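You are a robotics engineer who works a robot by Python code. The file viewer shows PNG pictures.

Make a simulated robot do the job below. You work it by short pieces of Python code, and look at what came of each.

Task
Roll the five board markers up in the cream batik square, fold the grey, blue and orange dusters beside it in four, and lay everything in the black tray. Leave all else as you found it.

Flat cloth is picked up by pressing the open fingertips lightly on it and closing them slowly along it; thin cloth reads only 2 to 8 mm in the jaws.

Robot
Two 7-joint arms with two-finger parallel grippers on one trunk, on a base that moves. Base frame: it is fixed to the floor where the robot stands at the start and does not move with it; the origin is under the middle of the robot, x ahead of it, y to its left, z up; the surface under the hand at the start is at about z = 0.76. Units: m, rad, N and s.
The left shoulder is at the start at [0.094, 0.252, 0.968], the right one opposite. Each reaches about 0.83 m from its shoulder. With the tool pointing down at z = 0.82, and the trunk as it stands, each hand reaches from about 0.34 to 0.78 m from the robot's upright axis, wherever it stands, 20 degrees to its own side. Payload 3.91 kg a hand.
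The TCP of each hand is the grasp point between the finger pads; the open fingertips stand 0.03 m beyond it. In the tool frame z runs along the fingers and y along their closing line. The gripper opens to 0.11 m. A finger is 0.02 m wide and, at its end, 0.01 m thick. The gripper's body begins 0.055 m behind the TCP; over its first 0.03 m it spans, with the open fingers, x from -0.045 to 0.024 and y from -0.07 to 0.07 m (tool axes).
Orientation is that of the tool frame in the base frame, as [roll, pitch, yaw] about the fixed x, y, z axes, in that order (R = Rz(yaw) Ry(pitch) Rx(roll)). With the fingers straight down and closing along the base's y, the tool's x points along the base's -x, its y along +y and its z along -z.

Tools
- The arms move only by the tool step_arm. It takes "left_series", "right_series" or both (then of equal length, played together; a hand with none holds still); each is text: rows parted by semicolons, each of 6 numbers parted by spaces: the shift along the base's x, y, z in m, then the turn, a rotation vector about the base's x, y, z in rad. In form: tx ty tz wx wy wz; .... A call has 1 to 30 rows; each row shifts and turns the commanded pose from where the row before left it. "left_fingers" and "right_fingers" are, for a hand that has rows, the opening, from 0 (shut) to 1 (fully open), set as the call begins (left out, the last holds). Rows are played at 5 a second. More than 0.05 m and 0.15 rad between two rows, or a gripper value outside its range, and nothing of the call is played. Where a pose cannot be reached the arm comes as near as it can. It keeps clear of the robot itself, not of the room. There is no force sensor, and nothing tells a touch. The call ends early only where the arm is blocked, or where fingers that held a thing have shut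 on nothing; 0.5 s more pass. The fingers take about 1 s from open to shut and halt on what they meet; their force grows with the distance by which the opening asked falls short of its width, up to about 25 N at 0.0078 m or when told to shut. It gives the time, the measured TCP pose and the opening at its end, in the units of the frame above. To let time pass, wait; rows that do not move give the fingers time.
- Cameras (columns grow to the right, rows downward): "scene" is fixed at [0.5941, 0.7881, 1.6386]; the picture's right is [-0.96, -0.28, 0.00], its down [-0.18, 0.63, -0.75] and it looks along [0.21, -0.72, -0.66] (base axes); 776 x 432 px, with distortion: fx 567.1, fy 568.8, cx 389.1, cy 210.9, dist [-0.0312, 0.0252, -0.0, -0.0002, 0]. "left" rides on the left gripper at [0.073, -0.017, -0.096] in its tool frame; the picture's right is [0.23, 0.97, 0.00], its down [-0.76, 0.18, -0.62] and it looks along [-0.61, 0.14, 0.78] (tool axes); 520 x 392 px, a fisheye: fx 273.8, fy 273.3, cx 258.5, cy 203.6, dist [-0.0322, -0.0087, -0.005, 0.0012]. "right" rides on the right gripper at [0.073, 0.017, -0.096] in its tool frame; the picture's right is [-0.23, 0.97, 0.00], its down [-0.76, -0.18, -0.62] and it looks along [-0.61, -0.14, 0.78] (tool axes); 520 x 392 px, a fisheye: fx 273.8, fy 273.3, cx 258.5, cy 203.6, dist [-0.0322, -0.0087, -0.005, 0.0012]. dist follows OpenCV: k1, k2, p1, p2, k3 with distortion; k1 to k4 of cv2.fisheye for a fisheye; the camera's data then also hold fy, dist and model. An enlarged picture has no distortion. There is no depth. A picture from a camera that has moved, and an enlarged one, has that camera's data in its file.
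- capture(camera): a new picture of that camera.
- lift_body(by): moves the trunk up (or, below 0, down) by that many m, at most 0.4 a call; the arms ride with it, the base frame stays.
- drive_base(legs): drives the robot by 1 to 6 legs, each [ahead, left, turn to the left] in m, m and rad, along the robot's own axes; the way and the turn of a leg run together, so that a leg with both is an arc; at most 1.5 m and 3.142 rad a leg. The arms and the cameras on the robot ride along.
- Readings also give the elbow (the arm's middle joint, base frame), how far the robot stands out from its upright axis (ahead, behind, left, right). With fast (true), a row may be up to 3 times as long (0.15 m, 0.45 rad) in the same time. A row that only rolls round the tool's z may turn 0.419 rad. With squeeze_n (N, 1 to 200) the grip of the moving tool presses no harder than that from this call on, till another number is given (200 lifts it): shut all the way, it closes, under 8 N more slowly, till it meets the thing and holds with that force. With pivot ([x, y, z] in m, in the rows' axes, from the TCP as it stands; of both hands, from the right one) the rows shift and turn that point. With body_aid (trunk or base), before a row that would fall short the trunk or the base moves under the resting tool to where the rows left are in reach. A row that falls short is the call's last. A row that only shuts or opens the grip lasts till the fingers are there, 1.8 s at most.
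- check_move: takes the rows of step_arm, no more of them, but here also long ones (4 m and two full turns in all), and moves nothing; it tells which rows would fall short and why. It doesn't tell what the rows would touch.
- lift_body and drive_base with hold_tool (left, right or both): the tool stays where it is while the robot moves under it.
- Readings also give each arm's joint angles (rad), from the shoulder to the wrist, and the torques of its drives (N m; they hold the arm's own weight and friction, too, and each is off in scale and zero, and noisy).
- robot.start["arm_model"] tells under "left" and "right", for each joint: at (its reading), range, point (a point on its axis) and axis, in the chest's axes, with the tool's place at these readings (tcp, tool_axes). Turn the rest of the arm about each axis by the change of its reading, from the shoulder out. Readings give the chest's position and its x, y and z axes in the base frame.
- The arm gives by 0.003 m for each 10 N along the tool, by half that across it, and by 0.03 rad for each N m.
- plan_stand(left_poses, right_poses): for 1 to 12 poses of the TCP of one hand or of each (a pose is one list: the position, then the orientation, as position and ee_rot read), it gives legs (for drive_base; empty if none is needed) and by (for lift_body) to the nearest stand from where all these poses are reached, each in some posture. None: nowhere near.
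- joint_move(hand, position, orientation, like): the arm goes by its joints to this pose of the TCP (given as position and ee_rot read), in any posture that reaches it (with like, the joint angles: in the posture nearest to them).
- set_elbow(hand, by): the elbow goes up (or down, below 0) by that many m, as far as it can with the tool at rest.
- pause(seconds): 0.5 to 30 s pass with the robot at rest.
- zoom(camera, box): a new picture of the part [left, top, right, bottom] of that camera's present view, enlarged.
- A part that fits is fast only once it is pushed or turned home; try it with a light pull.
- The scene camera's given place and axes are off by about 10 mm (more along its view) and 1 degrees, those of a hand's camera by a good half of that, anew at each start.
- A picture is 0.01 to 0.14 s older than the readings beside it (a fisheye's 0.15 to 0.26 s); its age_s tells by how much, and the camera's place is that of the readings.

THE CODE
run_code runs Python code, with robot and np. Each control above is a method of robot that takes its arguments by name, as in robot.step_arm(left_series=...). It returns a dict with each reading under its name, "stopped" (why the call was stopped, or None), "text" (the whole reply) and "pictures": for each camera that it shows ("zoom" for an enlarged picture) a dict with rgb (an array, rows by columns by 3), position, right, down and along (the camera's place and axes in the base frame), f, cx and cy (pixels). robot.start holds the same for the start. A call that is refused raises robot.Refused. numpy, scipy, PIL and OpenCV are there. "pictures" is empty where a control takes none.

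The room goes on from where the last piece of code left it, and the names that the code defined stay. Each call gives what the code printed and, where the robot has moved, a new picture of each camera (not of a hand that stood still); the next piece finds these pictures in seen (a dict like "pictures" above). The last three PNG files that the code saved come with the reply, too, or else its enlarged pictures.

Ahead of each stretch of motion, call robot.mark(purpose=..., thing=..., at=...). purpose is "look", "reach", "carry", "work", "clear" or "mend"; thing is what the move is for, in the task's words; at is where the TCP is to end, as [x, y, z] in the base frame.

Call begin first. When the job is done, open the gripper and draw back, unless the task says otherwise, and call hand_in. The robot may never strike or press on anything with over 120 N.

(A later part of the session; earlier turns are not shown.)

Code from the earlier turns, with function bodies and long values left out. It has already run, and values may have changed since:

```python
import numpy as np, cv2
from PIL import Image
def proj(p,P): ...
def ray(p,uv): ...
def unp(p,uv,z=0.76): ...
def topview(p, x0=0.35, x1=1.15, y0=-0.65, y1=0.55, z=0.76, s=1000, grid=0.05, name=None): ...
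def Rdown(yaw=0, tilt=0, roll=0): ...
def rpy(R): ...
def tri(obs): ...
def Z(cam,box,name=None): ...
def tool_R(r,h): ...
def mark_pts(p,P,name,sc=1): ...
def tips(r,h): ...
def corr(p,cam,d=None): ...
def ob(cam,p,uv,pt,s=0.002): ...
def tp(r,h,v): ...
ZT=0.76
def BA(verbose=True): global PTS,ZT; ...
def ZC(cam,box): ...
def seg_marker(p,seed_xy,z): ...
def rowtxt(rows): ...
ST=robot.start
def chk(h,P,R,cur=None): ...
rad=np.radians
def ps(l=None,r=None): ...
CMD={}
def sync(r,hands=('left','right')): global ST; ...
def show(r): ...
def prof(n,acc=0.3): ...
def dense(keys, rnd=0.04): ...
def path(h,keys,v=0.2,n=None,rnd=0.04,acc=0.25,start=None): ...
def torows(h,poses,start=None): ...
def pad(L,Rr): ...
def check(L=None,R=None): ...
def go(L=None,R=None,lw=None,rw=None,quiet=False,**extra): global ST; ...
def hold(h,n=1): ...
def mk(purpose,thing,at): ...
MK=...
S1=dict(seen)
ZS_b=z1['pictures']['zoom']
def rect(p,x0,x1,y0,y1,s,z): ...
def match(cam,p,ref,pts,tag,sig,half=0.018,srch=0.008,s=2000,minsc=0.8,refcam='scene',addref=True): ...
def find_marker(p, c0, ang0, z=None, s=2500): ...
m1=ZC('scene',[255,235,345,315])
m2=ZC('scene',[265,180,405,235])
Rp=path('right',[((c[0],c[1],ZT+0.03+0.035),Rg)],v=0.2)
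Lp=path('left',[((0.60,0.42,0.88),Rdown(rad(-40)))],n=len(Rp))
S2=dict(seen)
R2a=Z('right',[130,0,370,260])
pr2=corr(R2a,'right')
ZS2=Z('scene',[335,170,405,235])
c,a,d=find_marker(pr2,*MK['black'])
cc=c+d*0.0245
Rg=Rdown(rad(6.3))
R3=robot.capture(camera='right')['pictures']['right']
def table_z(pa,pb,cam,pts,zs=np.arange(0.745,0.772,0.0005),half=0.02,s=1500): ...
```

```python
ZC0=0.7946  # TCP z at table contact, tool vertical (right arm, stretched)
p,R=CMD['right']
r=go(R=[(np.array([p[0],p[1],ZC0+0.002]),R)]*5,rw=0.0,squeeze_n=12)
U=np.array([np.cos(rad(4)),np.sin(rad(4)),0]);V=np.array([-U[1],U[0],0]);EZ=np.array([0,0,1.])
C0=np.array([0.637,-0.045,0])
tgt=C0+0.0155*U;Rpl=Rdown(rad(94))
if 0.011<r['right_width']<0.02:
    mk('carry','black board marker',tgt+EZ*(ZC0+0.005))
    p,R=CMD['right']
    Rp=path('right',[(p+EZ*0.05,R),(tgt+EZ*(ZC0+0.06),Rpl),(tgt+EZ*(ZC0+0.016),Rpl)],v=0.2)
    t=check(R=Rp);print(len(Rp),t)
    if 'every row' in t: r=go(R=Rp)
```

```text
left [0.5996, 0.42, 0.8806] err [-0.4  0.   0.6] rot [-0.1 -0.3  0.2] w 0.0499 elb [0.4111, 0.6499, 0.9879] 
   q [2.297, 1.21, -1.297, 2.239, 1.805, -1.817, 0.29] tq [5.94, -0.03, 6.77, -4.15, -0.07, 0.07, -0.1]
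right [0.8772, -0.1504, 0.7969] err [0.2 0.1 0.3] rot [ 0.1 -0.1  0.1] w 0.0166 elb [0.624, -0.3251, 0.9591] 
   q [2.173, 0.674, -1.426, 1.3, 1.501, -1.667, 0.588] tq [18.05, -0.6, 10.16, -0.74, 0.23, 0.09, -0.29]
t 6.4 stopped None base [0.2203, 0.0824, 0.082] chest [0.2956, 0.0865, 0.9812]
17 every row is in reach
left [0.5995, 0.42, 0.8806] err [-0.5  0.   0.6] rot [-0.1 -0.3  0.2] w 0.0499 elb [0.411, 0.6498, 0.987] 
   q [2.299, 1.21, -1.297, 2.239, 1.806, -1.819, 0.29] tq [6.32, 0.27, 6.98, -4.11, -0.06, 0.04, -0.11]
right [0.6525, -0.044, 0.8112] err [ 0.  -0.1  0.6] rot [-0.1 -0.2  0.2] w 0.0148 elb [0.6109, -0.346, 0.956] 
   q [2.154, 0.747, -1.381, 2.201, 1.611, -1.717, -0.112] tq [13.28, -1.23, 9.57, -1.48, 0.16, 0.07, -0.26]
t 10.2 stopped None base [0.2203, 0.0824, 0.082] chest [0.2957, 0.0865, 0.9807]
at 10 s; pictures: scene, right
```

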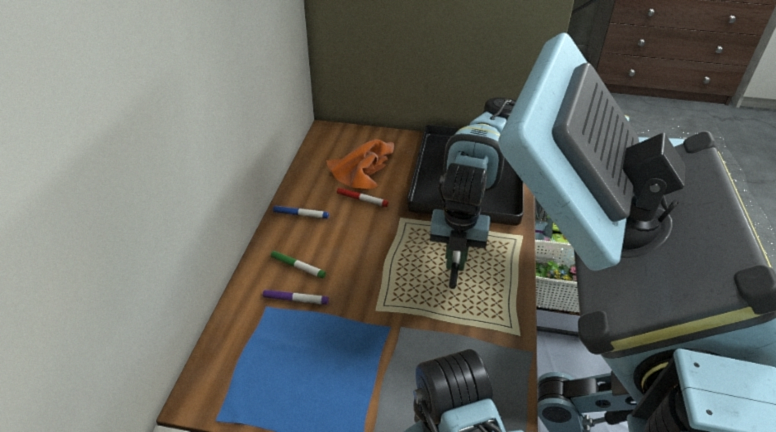

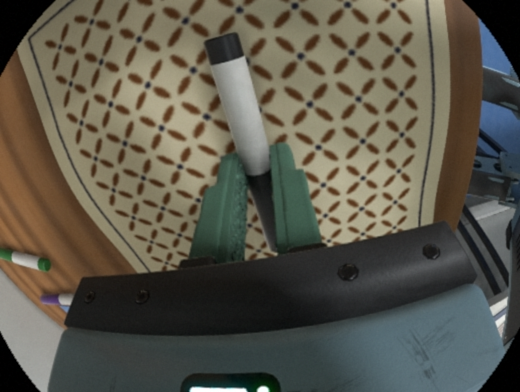

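```python
R4a=Z('right',[20,0,500,270]);R4=seen['right']
ZREF=ZT+0.002
REFB=corr(ZS_b,'scene')
def plane_fit(p,cam,pts,z=None,half=0.016,srch=0.009,s=2000,minsc=0.8):
    z=ZREF if z is None else z
    pc=corr(p,cam);A=[];B=[]
    for x,y in pts:
        a=cv2.GaussianBlur(cv2.cvtColor(rect(REFB,x-half,x+half,y-half,y+half,s,ZREF),cv2.COLOR_RGB2GRAY),(0,0),1.5)
        b=cv2.GaussianBlur(cv2.cvtColor(rect(pc,x-half-srch,x+half+srch,y-half-srch,y+half+srch,s,z),cv2.COLOR_RGB2GRAY),(0,0),1.5)
        m=cv2.matchTemplate(b,a,cv2.TM_CCOEFF_NORMED);_,sc,_,loc=cv2.minMaxLoc(m)
        if sc>minsc: A.append((x,y));B.append((x-(loc[1]/s-srch),y-(loc[0]/s-srch)))
    A=np.array(A);B=np.array(B);M,inl=cv2.estimateAffinePartial2D(B*1000,A*1000,ransacReprojThreshold=2)
    k=np.hypot(M[0,0],M[0,1]);h=pc['position'][2]-z
    return dict(n=len(A),inl=int(inl.sum()),z=round(pc['position'][2]-h*k,4),rot=round(np.degrees(np.arctan2(M[1,0],M[0,0])),2),off=(pc['position'][:2]-(M@np.r_[pc['position'][:2]*1000,1])/1000).round(4))
GP2=[(x,y) for x in np.arange(0.55,0.79,0.03) for y in np.arange(-0.16,0.07,0.03)]
print(plane_fit(R4,'right',GP2));print(plane_fit(S1['right'],'right',GP2));print(plane_fit(S1['left'],'left',GP2))
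ZS4=Z('scene',[420,235,490,300]);mark_pts(corr(ZS4,'scene'),tips(ST,'right'),'c.png')
```

```text
{'n': 30, 'inl': 29, 'z': np.float64(0.7587), 'rot': np.float64(-0.17), 'off': array([-0.0001,  0.0026])}
{'n': 40, 'inl': 40, 'z': np.float64(0.7576), 'rot': np.float64(0.06), 'off': array([-0.0002, -0.0006])}
{'n': 43, 'inl': 43, 'z': np.float64(0.7571), 'rot': np.float64(0.15), 'off': array([ 0.0006, -0.0011])}
at 10 s; pictures: c.png
```

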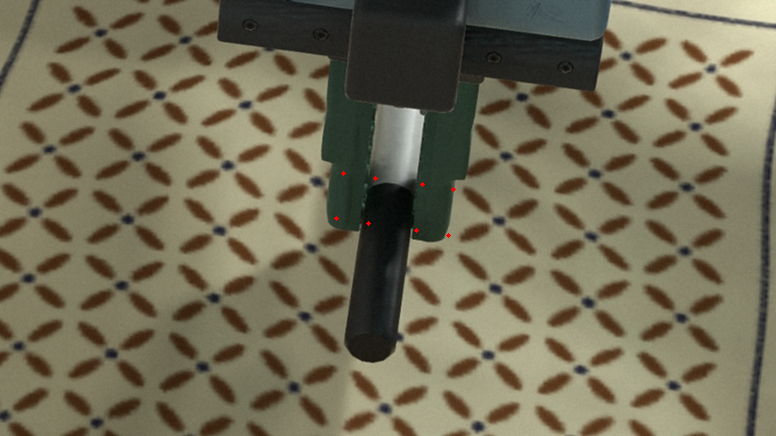

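```python
r=go(R=path('right',[(tgt+EZ*0.7965,Rpl)],n=3))
```

```text
left [0.5996, 0.42, 0.8805] err [-0.4  0.   0.5] rot [-0.1 -0.3  0.2] w 0.0499 elb [0.411, 0.6498, 0.987] 
   q [2.299, 1.21, -1.297, 2.239, 1.806, -1.819, 0.29] tq [6.15, -0.01, 6.88, -4.09, 0.03, 0.13, -0.12]
right [0.6526, -0.0436, 0.7967] err [0.1 0.3 0.2] rot [-0.1 -0.2  0.2] w 0.0148 elb [0.61, -0.3468, 0.9482] 
   q [2.126, 0.749, -1.398, 2.204, 1.573, -1.7, -0.113] tq [13.17, -0.39, 9.59, -0.9, 0.17, 0.09, -0.34]
t 11.1 stopped None base [0.2203, 0.0824, 0.082] chest [0.2958, 0.0865, 0.9807]
at 11 s; pictures: scene, right
```

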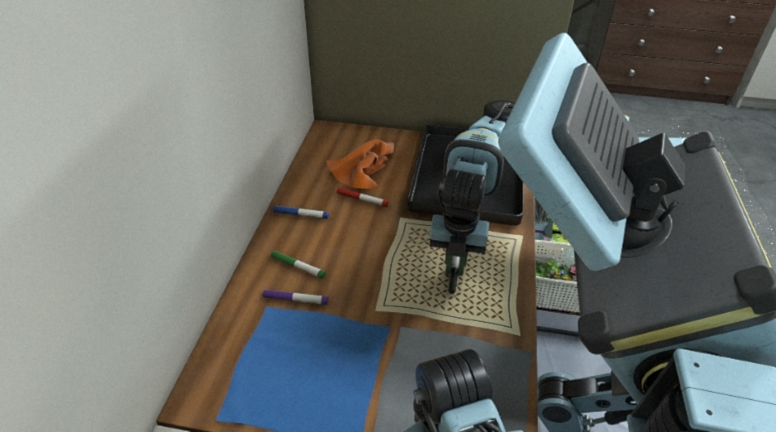

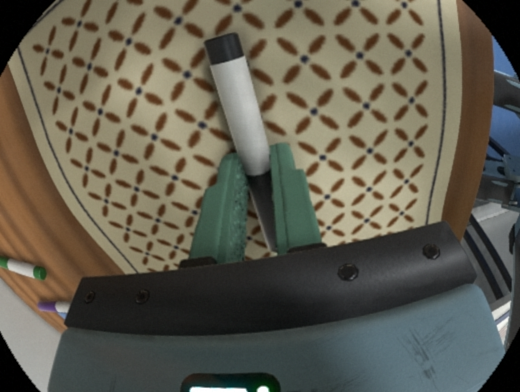

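```python
r=go(R=path('right',[(tgt+EZ*0.794,Rpl)],n=2))
ZS5=Z('scene',[430,255,480,300])
```

```text
left [0.5995, 0.4201, 0.8806] err [-0.5  0.1  0.6] rot [-0.1 -0.3  0.2] w 0.0499 elb [0.411, 0.6498, 0.987] 
   q [2.299, 1.21, -1.297, 2.239, 1.806, -1.819, 0.29] tq [6.56, 0.0, 6.81, -3.21, -0.03, 0.13, -0.13]
right [0.6525, -0.0439, 0.7956] err [0.  0.  1.6] rot [-0.1 -0.1  0.1] w 0.0148 elb [0.61, -0.3469, 0.947] 
   q [2.124, 0.749, -1.4, 2.206, 1.569, -1.698, -0.113] tq [12.17, -1.01, 8.55, -1.61, 0.09, -0.07, -0.29]
t 11.6 stopped None base [0.2203, 0.0824, 0.082] chest [0.2957, 0.0866, 0.9807]
at 12 s; pictures: scene, 149_zoom.png
```

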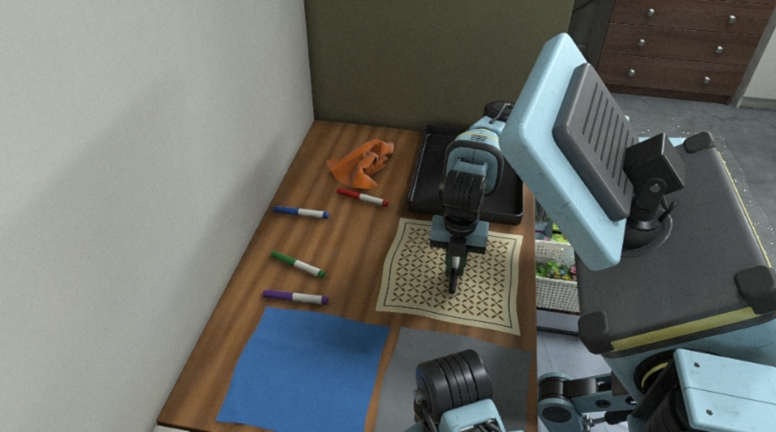

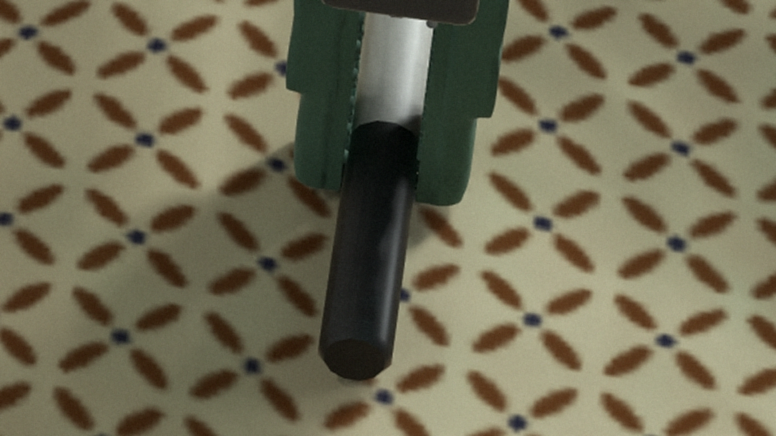

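```python
mk('clear','black board marker',tgt+EZ*0.84)
r=go(R=[(tgt+EZ*0.7955,Rpl)]*2,rw=0.034,quiet=True);print(r['right_width'])
c=np.array([0.916,-0.2255,0]);Rg=Rdown(rad(-7.4))
mk('reach','red board marker',c+EZ*0.797)
Rp=path('right',[(tgt+EZ*0.85,Rpl),(c+EZ*0.85,Rg),(c+EZ*0.815,Rg)],v=0.22)
t=check(R=Rp);print(len(Rp),t)
r=go(R=Rp)
pr_=ZC('right',[130,0,370,260]);print(find_marker(pr_,*MK['red']))
ZS=ZC('scene',[420,240,490,305]);topview(ZS,0.58,0.70,-0.14,0.05,z=ZT+0.011,s=4000,grid=0.01,name='a.png');Image.fromarray(pr_['rgb']).save('b.png')
```

```text
0.0338
18 every row is in reach
left [0.5995, 0.42, 0.8806] err [-0.5  0.   0.6] rot [-0.1 -0.3  0.2] w 0.0499 elb [0.411, 0.6498, 0.987] 
   q [2.3, 1.208, -1.295, 2.239, 1.808, -1.82, 0.29] tq [6.38, 0.37, 7.41, -3.97, -0.04, 0.03, -0.08]
right [0.9168, -0.2259, 0.8156] err [ 0.8 -0.4  0.6] rot [0.2 0.1 0.2] w 0.0338 elb [0.6261, -0.3221, 0.9721] 
   q [2.224, 0.663, -1.429, 1.002, 1.497, -1.688, 0.541] tq [18.25, -1.66, 9.11, -1.13, 0.12, 0.13, -0.38]
t 16.1 stopped None base [0.2203, 0.0824, 0.082] chest [0.2958, 0.0864, 0.9798]
(array([ 0.88931263, -0.21947735]), np.float64(-7.477330306660754), array([ 0.99149643, -0.13013391]))
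at 16 s; pictures: scene, right, a.png, b.png
```

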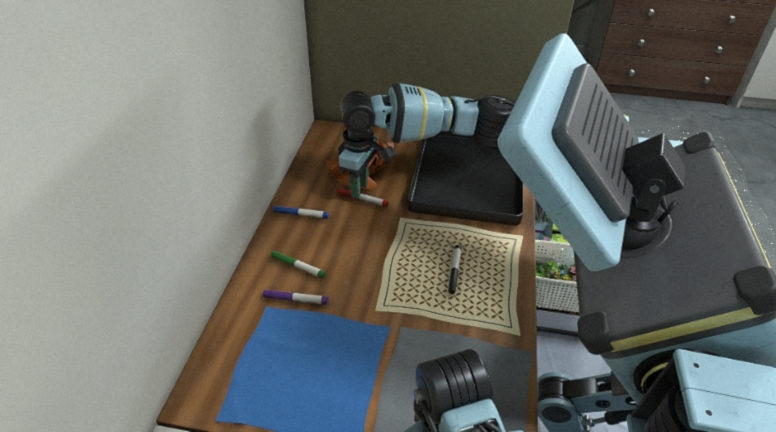

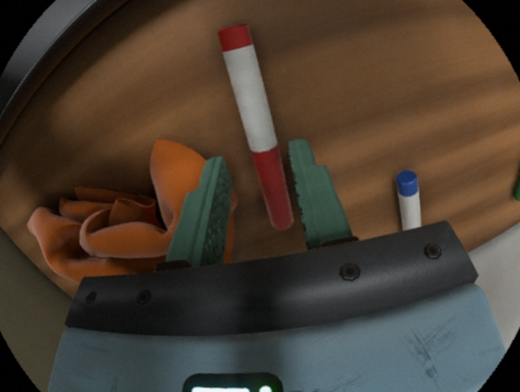

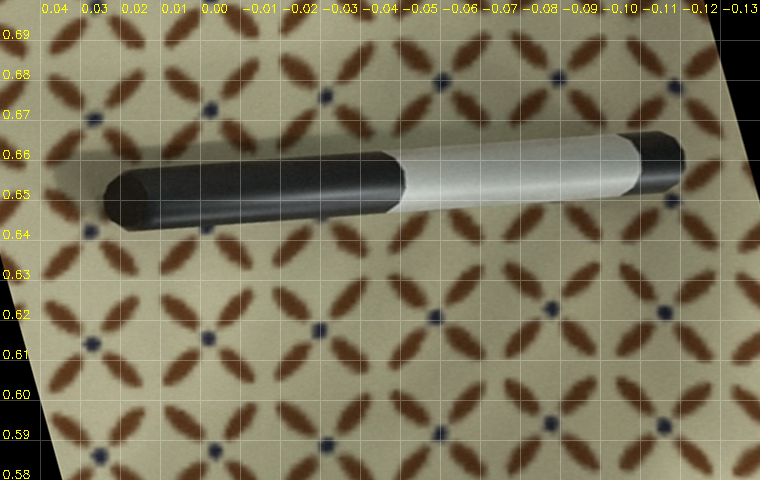

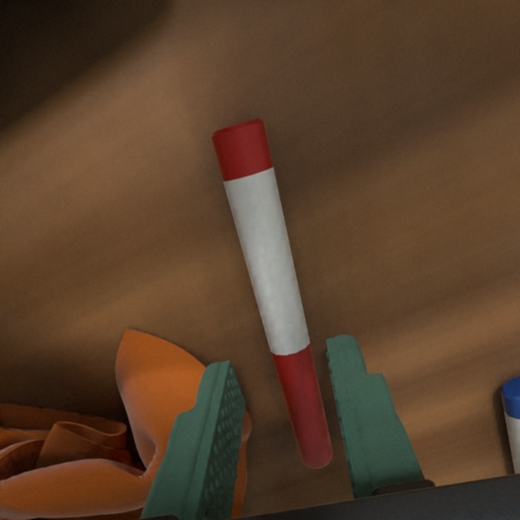

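```python
c=np.array([0.9136,-0.2227,0]);Rg=Rdown(rad(-7.5))
r=go(R=path('right',[(c+EZ*0.797,Rg)],n=3),quiet=True);print(r['right_position'])
r=go(R=hold('right',3),rw=0.0,squeeze_n=12,quiet=True);print(r['right_position'],r['right_width'])
tgt=C0-0.0148*U
if 0.011<r['right_width']<0.02:
    mk('carry','red board marker',tgt+EZ*0.796)
    p,R=CMD['right']
    Rp=path('right',[(p+EZ*0.055,R),(tgt+EZ*0.86,Rpl),(tgt+EZ*0.812,Rpl)],v=0.21)
    t=check(R=Rp);print(len(Rp),t)
    if 'every row' in t:
        r=go(R=Rp+path('right',[(tgt+EZ*0.7955,Rpl)],n=3,start=Rp[-1]))
        pr_=ZC('right',[130,0,370,260]);ZS=ZC('scene',[420,240,490,305])
```

```text
[0.9144, -0.2235, 0.7973]
[0.9144, -0.2236, 0.7975] 0.0148
19 every row is in reach
left [0.5994, 0.42, 0.8805] err [-0.6  0.   0.5] rot [-0.1 -0.3  0.2] w 0.0499 elb [0.4101, 0.651, 0.9881] 
   q [2.297, 1.21, -1.297, 2.239, 1.805, -1.817, 0.29] tq [6.5, 0.07, 7.02, -3.72, -0.07, 0.13, -0.16]
right [0.6226, -0.0461, 0.796] err [ 0.4 -0.1  0.5] rot [ 0.1 -0.  -0.1] w 0.0148 elb [0.606, -0.352, 0.949] 
   q [2.128, 0.77, -1.407, 2.309, 1.585, -1.688, -0.023] tq [12.72, -1.13, 8.87, -1.8, 0.27, 0.0, -0.28]
t 23.5 stopped None base [0.2203, 0.0824, 0.082] chest [0.2953, 0.0864, 0.9816]
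at 24 s; pictures: scene, right, 161_zoom.png, 162_zoom.png
```

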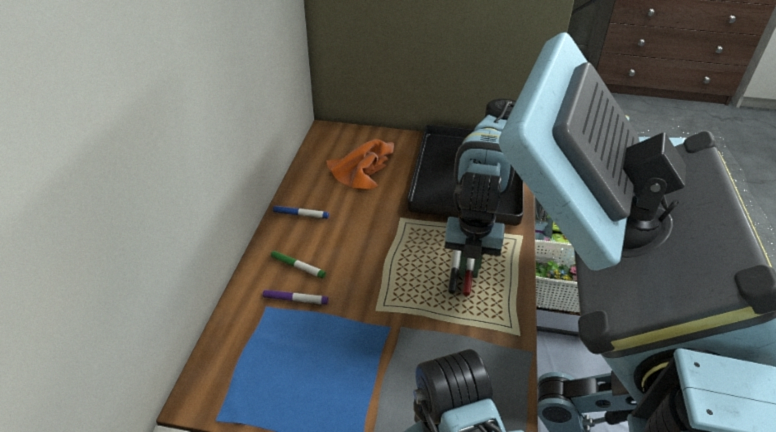

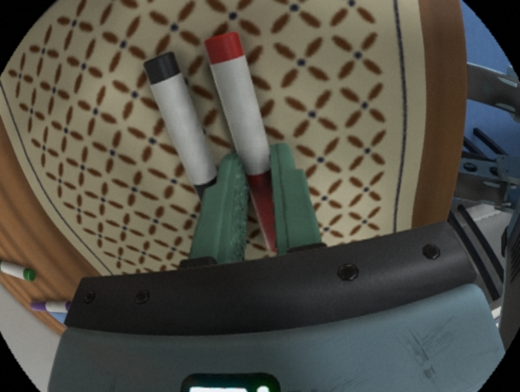

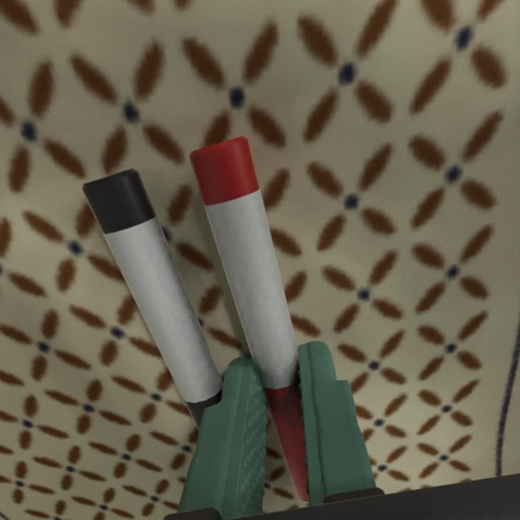

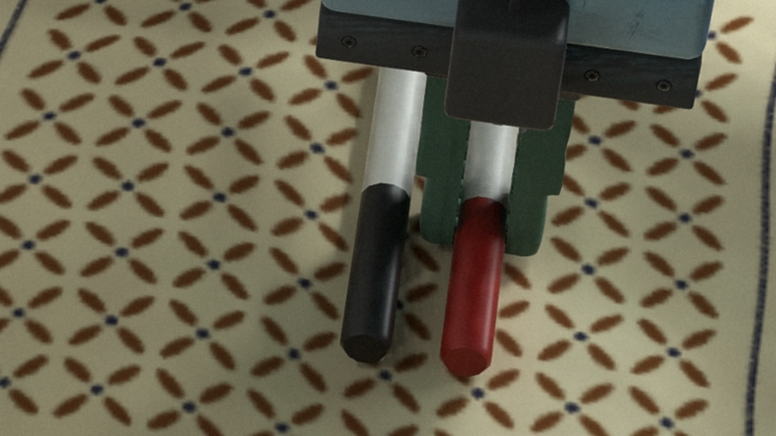

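```python
def tip(P,R): return (np.array(P,float)-0.03*R[:,2],R)
mk('clear','red board marker',tgt+EZ*0.84)
r=go(R=hold('right',2),rw=0.019,quiet=True);print(r['right_width'])
r=go(R=path('right',[(tgt+EZ*0.818,Rpl)],n=2),quiet=True)
Rg=Rdown(rad(5.4),rad(12));g=np.array([0.985,-0.1353,0])
mk('reach','blue board marker',tip(g+EZ*0.768,Rg)[0])
Rp=path('right',[(tgt+EZ*0.85+U*0.02,Rpl),tip(g+EZ*0.82-U*0.02,Rg),tip(g+EZ*0.787,Rg)],v=0.22)
t=check(R=Rp);print(len(Rp),t)
if 'every row' in t:
    r=go(R=Rp,rw=0.036)
    pr_=ZC('right',[130,40,370,280])
    topview(pr_,0.94,1.12,-0.18,-0.09,z=0.7646+0.006,s=4000,grid=0.01,name='b.png')
    ZS=ZC('scene',[420,240,490,305]);topview(ZS,0.58,0.70,-0.14,0.05,z=ZT+0.011,s=4000,grid=0.01,name='a.png')
```

```text
0.019
16 every row is in reach
left [0.5996, 0.42, 0.8806] err [-0.4  0.   0.6] rot [-0.  -0.4  0.2] w 0.0499 elb [0.4111, 0.65, 0.9872] 
   q [2.299, 1.208, -1.297, 2.239, 1.805, -1.819, 0.29] tq [6.19, 0.22, 7.03, -3.7, -0.06, 0.1, -0.11]
right [0.9783, -0.1354, 0.8157] err [-0.5  0.5 -0.6] rot [-0.   0.1 -0.1] w 0.0359 elb [0.654, -0.2509, 0.9681] 
   q [2.204, 0.435, -1.381, 0.836, 1.358, -1.499, 0.377] tq [20.72, -1.14, 8.1, -0.9, 0.06, 0.25, -0.37]
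t 29.1 stopped None base [0.2203, 0.0824, 0.082] chest [0.2955, 0.0864, 0.9811]
at 29 s; pictures: scene, right, b.png, a.png
```

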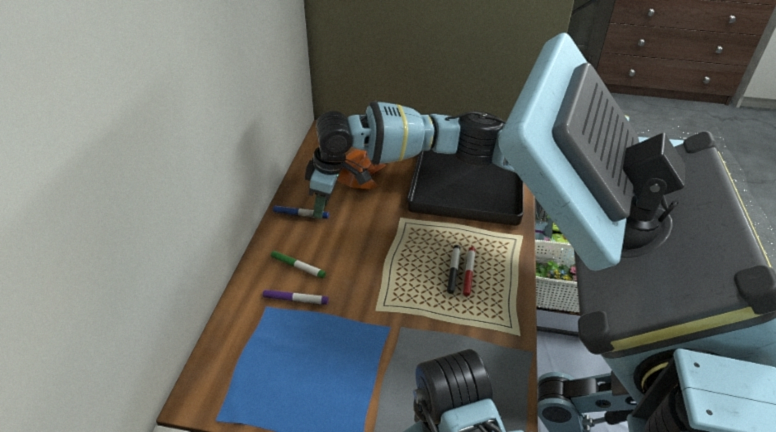

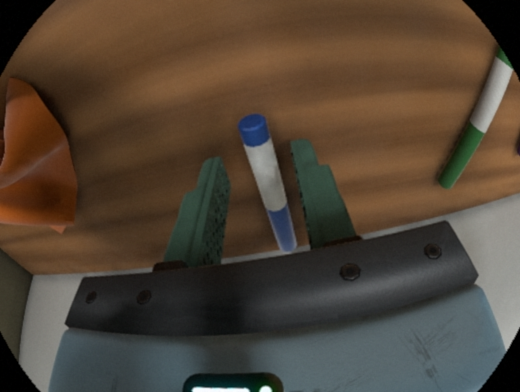

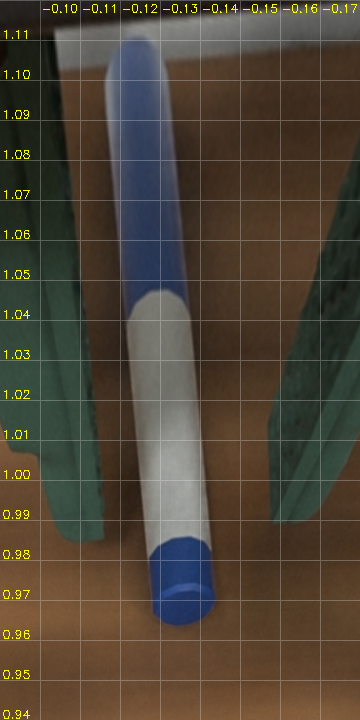

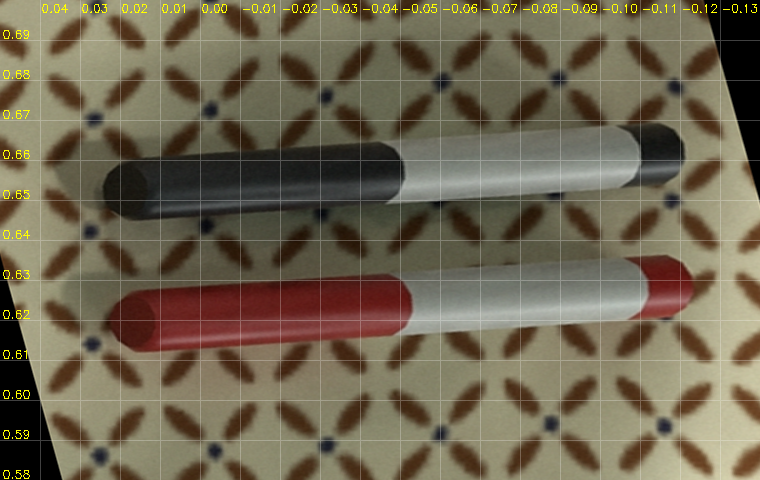

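```python
g=np.array([0.978,-0.1346,0]);Rg=Rdown(rad(5.3),rad(12))
r=go(R=path('right',[tip(g+EZ*0.7688,Rg)],n=3),quiet=True);print(r['right_position'],CMD['right'][0].round(4))
r=go(R=hold('right',3),rw=0.0,squeeze_n=25,quiet=True);print(r['right_position'],r['right_width'])
Rpl2=Rdown(rad(94),rad(12));tgt=C0+0.0016*U-0.080*V
if 0.011<r['right_width']<0.02:
    mk('carry','blue board marker',tip(tgt+EZ*0.768,Rpl2)[0])
    p,R=CMD['right']
    Rp=path('right',[(p+EZ*0.055-U*0.02,R),tip(tgt+EZ*0.83,Rpl2),tip(tgt+EZ*0.790,Rpl2)],v=0.21)
    t=check(R=Rp);print(len(Rp),t)
    if 'every row' in t:
        r=go(R=Rp)
        pr_=ZC('right',[130,40,370,280]);ZS=ZC('scene',[420,230,490,305])
```

```text
[0.9718, -0.1345, 0.7981] [ 0.9718 -0.1352  0.7981]
[0.9719, -0.1348, 0.798] 0.0143
17 every row is in reach
left [0.5995, 0.4201, 0.8805] err [-0.5  0.1  0.5] rot [-0.1 -0.3  0.2] w 0.0499 elb [0.41, 0.6509, 0.988] 
   q [2.295, 1.21, -1.297, 2.239, 1.803, -1.817, 0.288] tq [6.41, -0.22, 7.14, -3.69, -0.11, 0.14, -0.12]
right [0.6443, -0.1308, 0.8182] err [-0.3  0.1 -1.1] rot [-0.1  0.   0. ] w 0.0143 elb [0.5132, -0.443, 0.951] 
   q [2.047, 1.155, -1.244, 2.297, 1.712, -1.552, -0.421] tq [10.24, 1.01, 9.36, -1.47, 0.24, 0.29, -0.29]
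t 34.9 stopped None base [0.2203, 0.0824, 0.082] chest [0.2952, 0.0866, 0.9815]
at 35 s; pictures: scene, right, 175_zoom.png, 176_zoom.png
```

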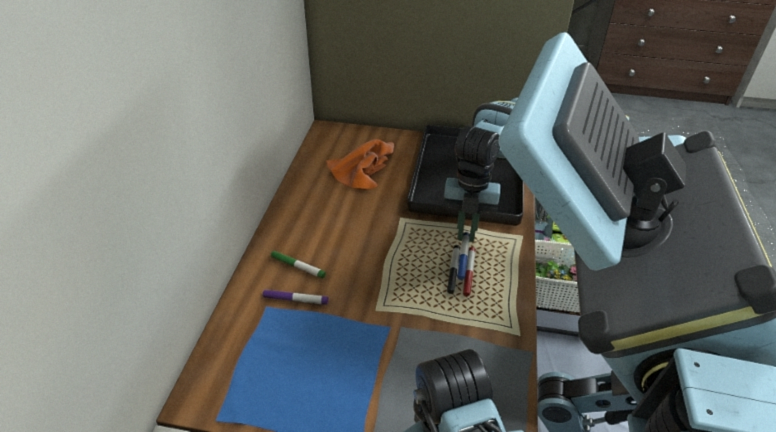

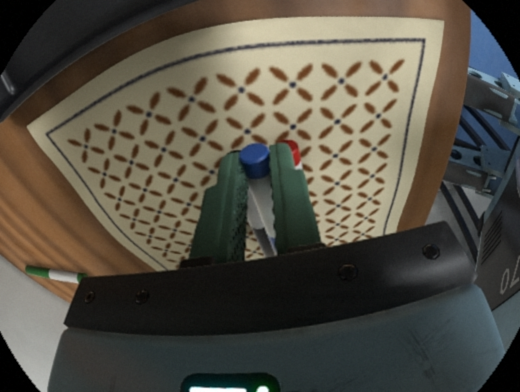

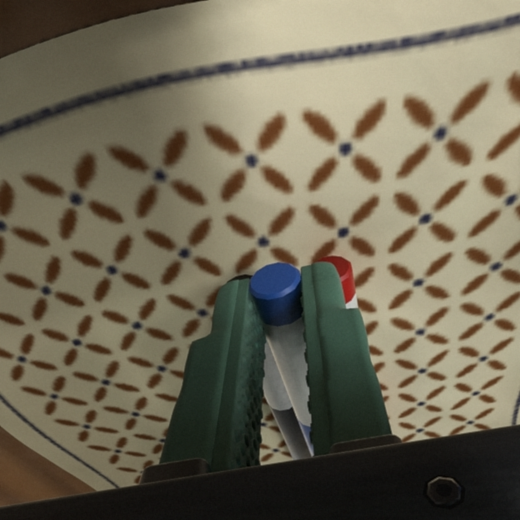

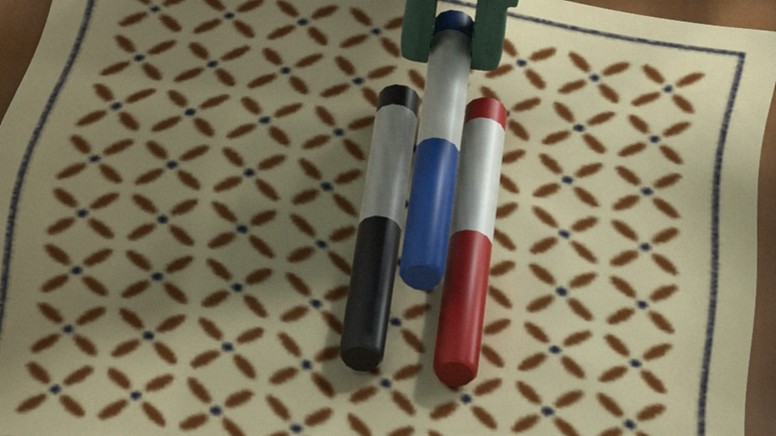

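```python
topview(ZS,0.60,0.68,-0.16,0.04,z=ZT+0.011+0.022,s=4000,grid=0.01,name='a.png')
topview(ZS,0.60,0.68,-0.16,0.04,z=ZT+0.011,s=4000,grid=0.01,name='b.png')
```

```text
at 35 s; pictures: a.png, b.png
```

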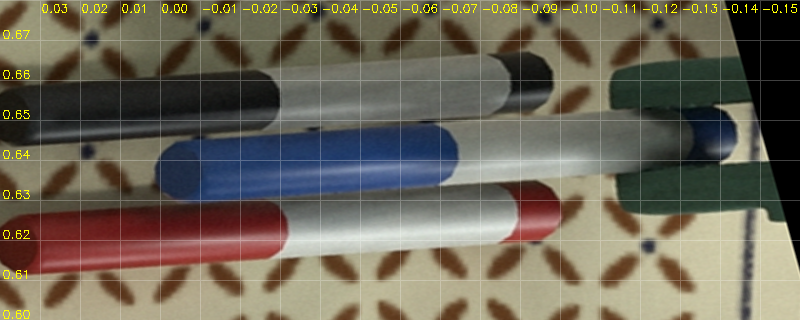

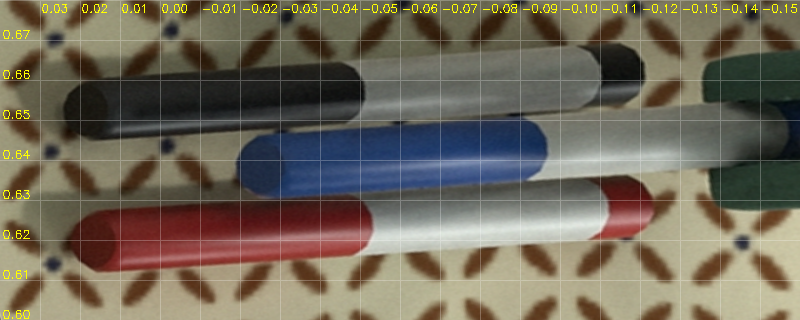

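```python
tgt=tgt-0.0015*V
r=go(R=path('right',[tip(tgt+EZ*0.7676,Rpl2)],n=4))
ZS=ZC('scene',[420,230,490,305])
```

```text
left [0.5996, 0.42, 0.8805] err [-0.4  0.   0.5] rot [-0.1 -0.3  0.2] w 0.0499 elb [0.4101, 0.6499, 0.988] 
   q [2.295, 1.21, -1.297, 2.239, 1.803, -1.817, 0.288] tq [6.43, -0.11, 7.09, -3.28, -0.02, 0.12, -0.11]
right [0.6445, -0.1324, 0.7967] err [-0.2  0.  -0.2] rot [-0.  -0.1 -0. ] w 0.0143 elb [0.509, -0.4451, 0.9429] 
   q [1.997, 1.168, -1.267, 2.302, 1.656, -1.511, -0.435] tq [10.13, 1.61, 9.43, -0.94, 0.23, 0.28, -0.32]
t 36.0 stopped None base [0.2203, 0.0824, 0.082] chest [0.2952, 0.0866, 0.9815]
at 36 s; pictures: scene, right, 179_zoom.png
```

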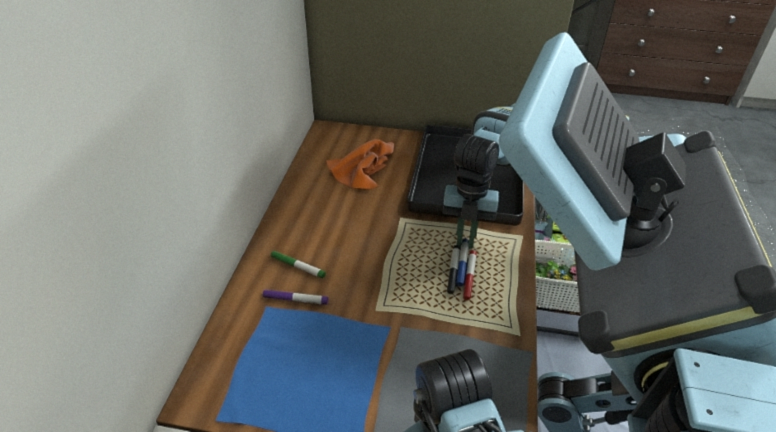

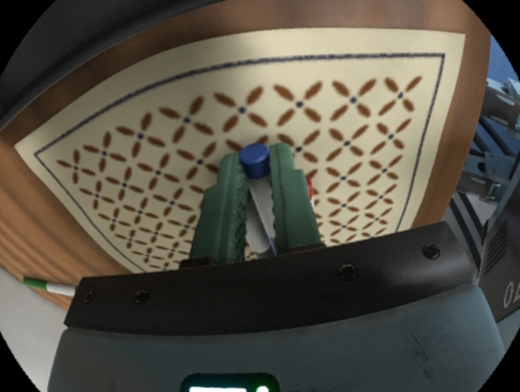

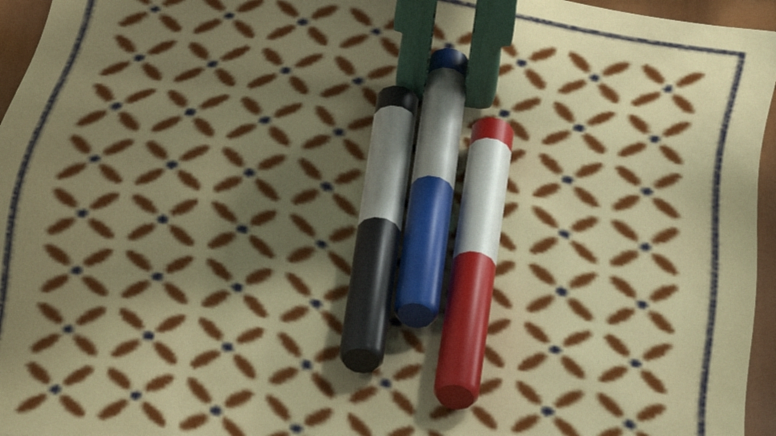

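```python
topview(ZS,0.60,0.68,-0.16,0.05,z=ZT+0.011,s=5000,grid=0.01,name='b.png')
```

```text
at 36 s; pictures: b.png
```

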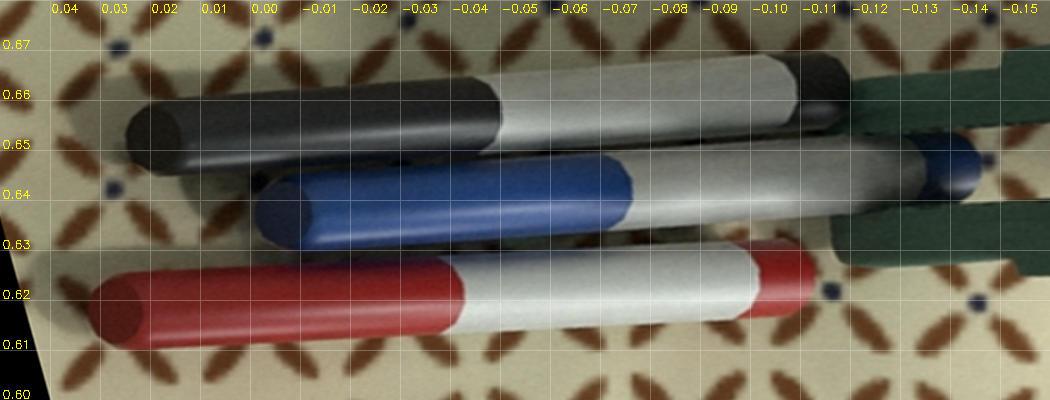

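```python
r=go(R=hold('right',2),rw=0.02,quiet=True)
p,R=CMD['right']
r=go(R=path('right',[(p+EZ*0.02-V*0.003,R)],n=2),quiet=True)
g=C0+0.0005*U-0.005*V
mk('work','board markers',g+EZ*0.7965)
r=go(R=path('right',[(g+EZ*0.822,Rpl)],n=5),rw=0.07,quiet=True)
r=go(R=path('right',[(g+EZ*0.7965,Rpl)],n=3),quiet=True);print(r['right_position'],r['right_width'])
r=go(R=hold('right',4),rw=0.0445,squeeze_n=4)
ZS=ZC('scene',[420,230,490,305])
```

```text
[0.6378, -0.0495, 0.7961] 0.0697
left [0.5996, 0.42, 0.8805] err [-0.4  0.   0.5] rot [-0.1 -0.3  0.2] w 0.0499 elb [0.4111, 0.6501, 0.987] 
   q [2.299, 1.208, -1.295, 2.239, 1.806, -1.819, 0.29] tq [6.44, 0.56, 6.98, -3.76, -0.06, 0.11, -0.09]
right [0.6379, -0.0495, 0.7961] err [ 0.1  0.5 -0.4] rot [-0.1  0.1 -0.1] w 0.046 elb [0.6051, -0.3541, 0.9479] 
   q [2.126, 0.773, -1.4, 2.26, 1.583, -1.696, -0.077] tq [12.81, -0.62, 9.41, -1.42, 0.2, 0.04, -0.32]
t 42.5 stopped None base [0.2203, 0.0824, 0.082] chest [0.2955, 0.0864, 0.9806]
at 43 s; pictures: scene, right, 186_zoom.png
```

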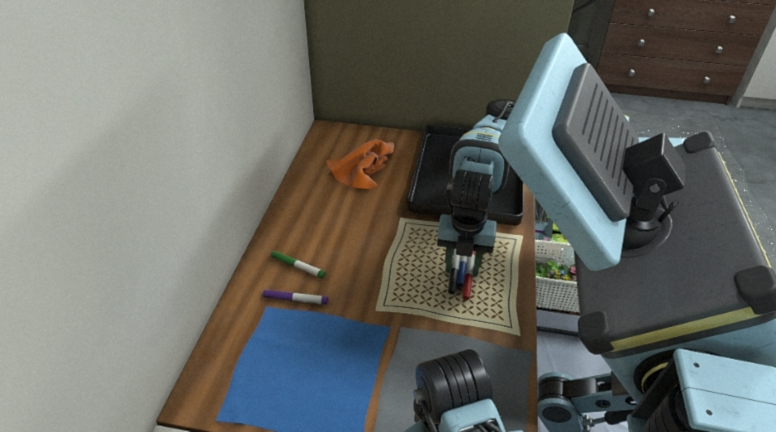

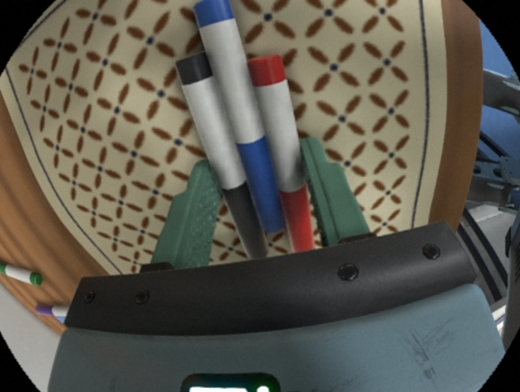

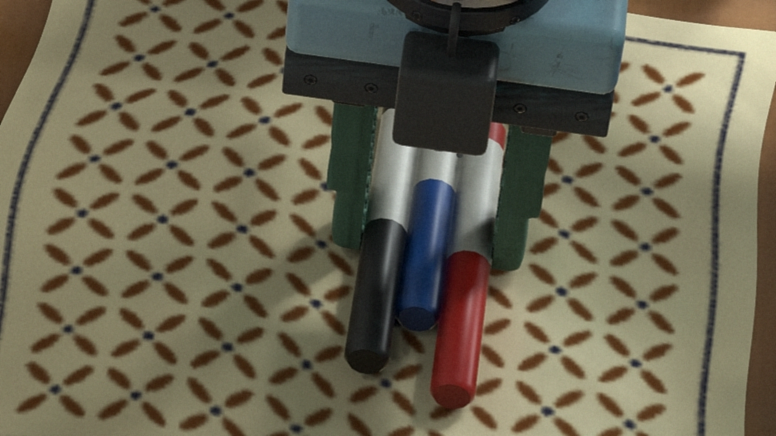

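```python
C1=np.array([0.6375,-0.045,0])
mk('clear','board markers',g+EZ*0.84)
r=go(R=hold('right',2),rw=0.056,squeeze_n=200,quiet=True)
r=go(R=path('right',[(g+EZ*0.825,Rpl)],n=2),quiet=True)
d=np.array([np.cos(rad(7.5)),np.sin(rad(7.5)),0])
gp=np.array([0.9538-0.005,0.1126+0.003,0])-0.045*d;Rg=Rdown(rad(7.5),rad(6))
mk('reach','purple board marker',tip(gp+EZ*0.769,Rg)[0])
Rp=path('right',[(g+EZ*0.85+U*0.02,Rpl),tip(gp+EZ*0.815-U*0.01,Rg),tip(gp+EZ*0.787,Rg)],v=0.22)
t=check(R=Rp);print(len(Rp),t)
if 'every row' in t:
    r=go(R=Rp,rw=0.032)
    pr_=ZC('right',[130,20,370,280])
    topview(pr_,0.86,1.04,0.06,0.17,z=0.7646+0.006,s=4000,grid=0.01,name='b.png')
    ZS=ZC('scene',[420,230,490,305]);topview(ZS,0.60,0.68,-0.16,0.05,z=ZT+0.011,s=5000,grid=0.01,name='a.png')
```

```text
15 every row is in reach
left [0.5998, 0.42, 0.8804] err [-0.2  0.   0.4] rot [-0.1 -0.3  0.2] w 0.0499 elb [0.4111, 0.6501, 0.987] 
   q [2.299, 1.208, -1.295, 2.238, 1.806, -1.819, 0.29] tq [6.01, 0.14, 6.81, -3.72, -0.09, 0.16, -0.14]
right [0.9009, 0.1101, 0.8163] err [-0.2  0.8 -0.5] rot [-0.1  0.1 -0. ] w 0.032 elb [0.661, -0.106, 0.976] 
   q [2.238, -0.005, -1.436, 0.785, 1.414, -1.599, 0.73] tq [20.17, -0.74, 7.77, -0.61, 0.12, 0.15, -0.29]
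t 47.6 stopped None base [0.2203, 0.0824, 0.082] chest [0.2956, 0.0864, 0.9802]
at 48 s; pictures: scene, right, b.png, a.png
```

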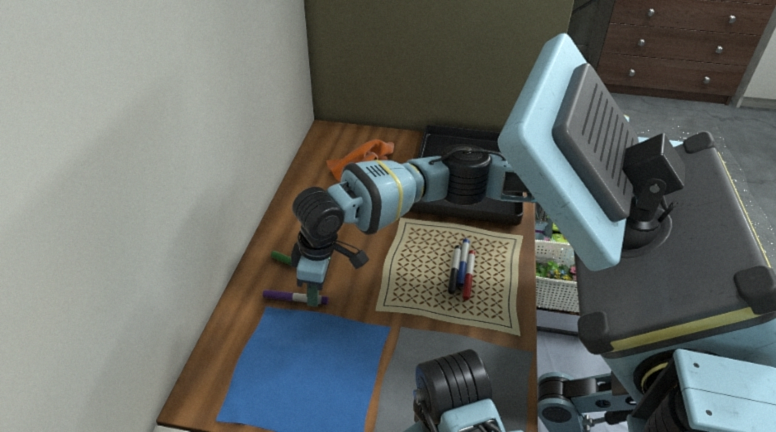

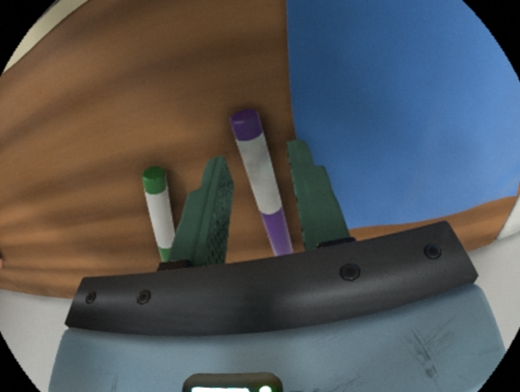

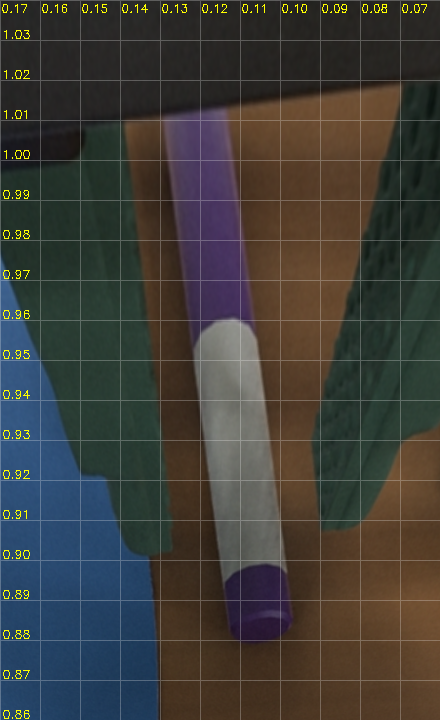

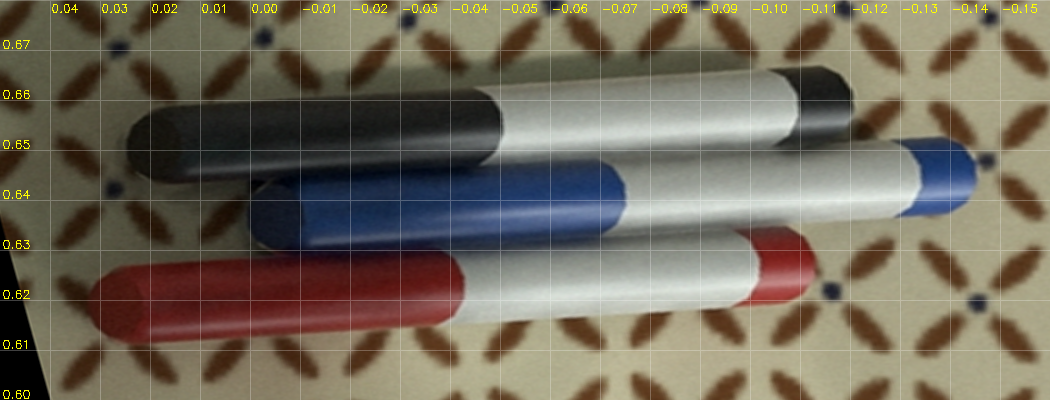

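```python
gp=np.array([0.904,0.1075,0]);Rg=Rdown(rad(7.3),rad(6))
r=go(R=path('right',[tip(gp+EZ*0.7688,Rg)],n=3),rw=0.027,quiet=True);print(r['right_position'],CMD['right'][0].round(4))
r=go(R=hold('right',3),rw=0.0,squeeze_n=22,quiet=True);print(r['right_position'],r['right_width'])
Rpl3=Rdown(rad(94),rad(6));tgt=C1-0.0077*U-0.036*V
if 0.011<r['right_width']<0.02:
    mk('carry','purple board marker',tip(tgt+EZ*0.781,Rpl3)[0])
    p,R=CMD['right']
    Rp=path('right',[(p+EZ*0.06-U*0.015,R),tip(tgt+EZ*0.835,Rpl3),tip(tgt+EZ*0.792,Rpl3)],v=0.21)
    t=check(R=Rp);print(len(Rp),t)
    if 'every row' in t:
        r=go(R=Rp)
        ZS=ZC('scene',[420,230,490,305])
        topview(ZS,0.60,0.68,-0.16,0.05,z=ZT+0.011+0.0132+0.011,s=5000,grid=0.01,name='a.png');Image.fromarray(ZS['rgb']).save('b.png')
```

```text
[0.9008, 0.1082, 0.798] [0.9009 0.1071 0.7986]
[0.9008, 0.1081, 0.798] 0.0146
17 every row is in reach
left [0.5997, 0.4201, 0.8804] err [-0.3  0.1  0.4] rot [-0.1 -0.3  0.2] w 0.0499 elb [0.4109, 0.6501, 0.988] 
   q [2.295, 1.21, -1.297, 2.239, 1.803, -1.817, 0.288] tq [6.34, -0.71, 6.81, -3.64, -0.08, 0.14, -0.02]
right [0.6323, -0.0843, 0.8219] err [-0.2  0.3  0.1] rot [-0.1 -0.2  0.1] w 0.0146 elb [0.5669, -0.399, 0.951] 
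   q [2.1, 0.949, -1.279, 2.323, 1.667, -1.658, -0.19] tq [10.98, -0.84, 8.73, -1.52, 0.17, 0.21, -0.28]
t 53.5 stopped None base [0.2203, 0.0824, 0.082] chest [0.2952, 0.0864, 0.9813]
at 54 s; pictures: scene, right, a.png, b.png
```

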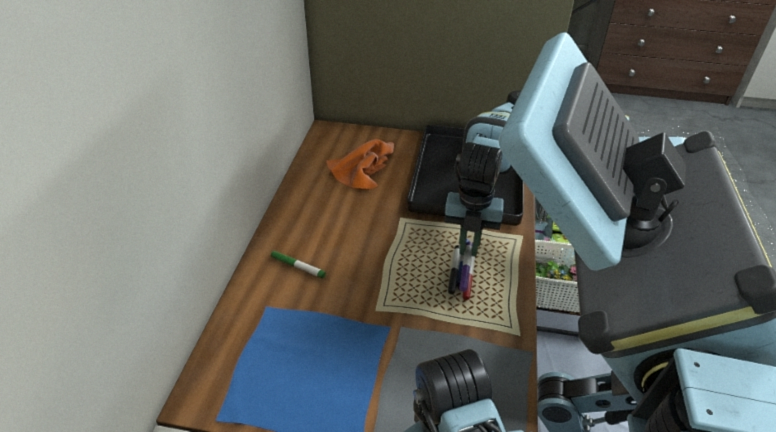

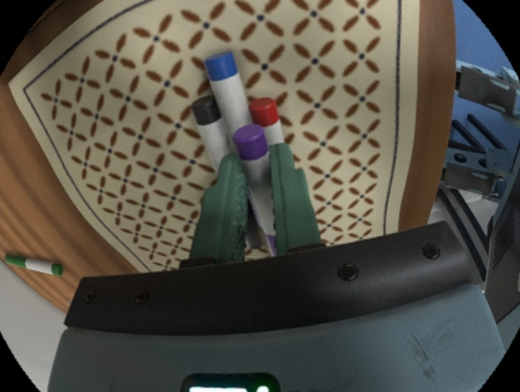

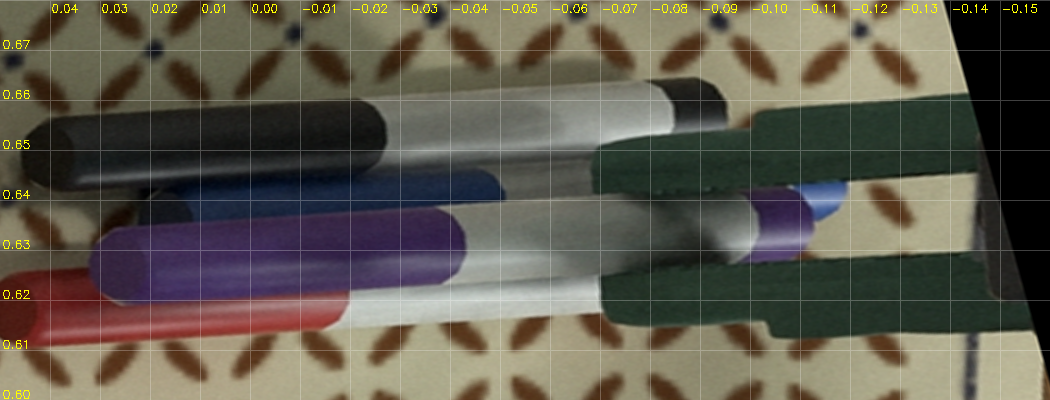

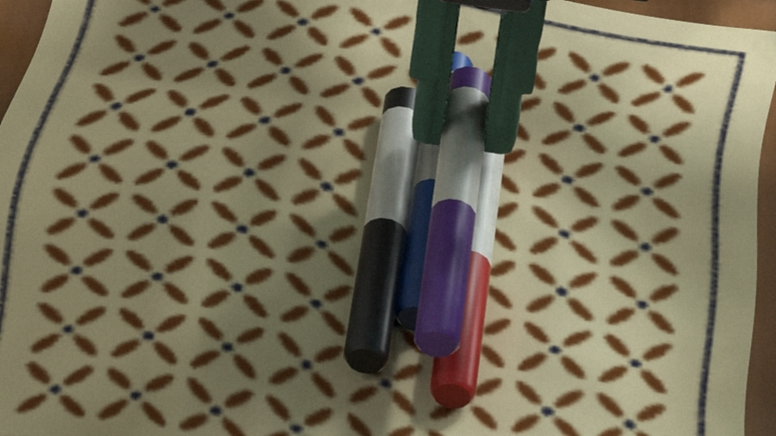

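```python
r=go(R=path('right',[tip(tgt+EZ*0.7812,Rpl3)],n=3),quiet=True);print(r['right_position'],CMD['right'][0].round(4))
mk('clear','purple board marker',tgt+EZ*0.85)
r=go(R=hold('right',2),rw=0.022,quiet=True)
p,R=CMD['right']
r=go(R=path('right',[(p+EZ*0.022,R)],n=2),quiet=True)
d=np.array([np.cos(rad(-12.3)),np.sin(rad(-12.3)),0])
gp=np.array([0.9844-0.006,0.0254+0.002,0])-0.056*d;Rg=Rdown(rad(-12.3),rad(6))
mk('reach','green board marker',tip(gp+EZ*0.769,Rg)[0])
Rp=path('right',[(p+EZ*0.045+U*0.03,R),tip(gp+EZ*0.815-U*0.01,Rg),tip(gp+EZ*0.787,Rg)],v=0.22)
t=check(R=Rp);print(len(Rp),t)
if 'every row' in t:
    r=go(R=Rp,rw=0.036)
    pr_=ZC('right',[130,20,370,280])
    topview(pr_,0.89,1.06,-0.02,0.08,z=0.7646+0.006,s=4000,grid=0.01,name='b.png')
    ZS=ZC('scene',[420,230,490,305]);topview(ZS,0.60,0.68,-0.16,0.05,z=ZT+0.011,s=5000,grid=0.01,name='a.png')
```

```text
[0.6326, -0.084, 0.811] [ 0.6325 -0.0846  0.811 ]
18 every row is in reach
left [0.5998, 0.42, 0.8804] err [-0.2  0.   0.4] rot [-0.1 -0.3  0.2] w 0.0499 elb [0.411, 0.6501, 0.987] 
   q [2.299, 1.208, -1.295, 2.238, 1.806, -1.819, 0.29] tq [6.63, 0.25, 6.97, -3.37, 0.02, 0.21, -0.12]
right [0.9207, 0.0412, 0.8167] err [ 0.1  1.2 -0.1] rot [-0.1  0.1  0.3] w 0.0356 elb [0.6651, -0.1502, 0.9732] 
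   q [2.227, 0.129, -1.419, 0.843, 1.384, -1.632, 0.99] tq [20.42, -0.73, 7.93, -0.37, 0.07, 0.17, -0.31]
t 60.0 stopped None base [0.2203, 0.0824, 0.082] chest [0.2954, 0.0864, 0.9805]
at 60 s; pictures: scene, right, b.png, a.png
```

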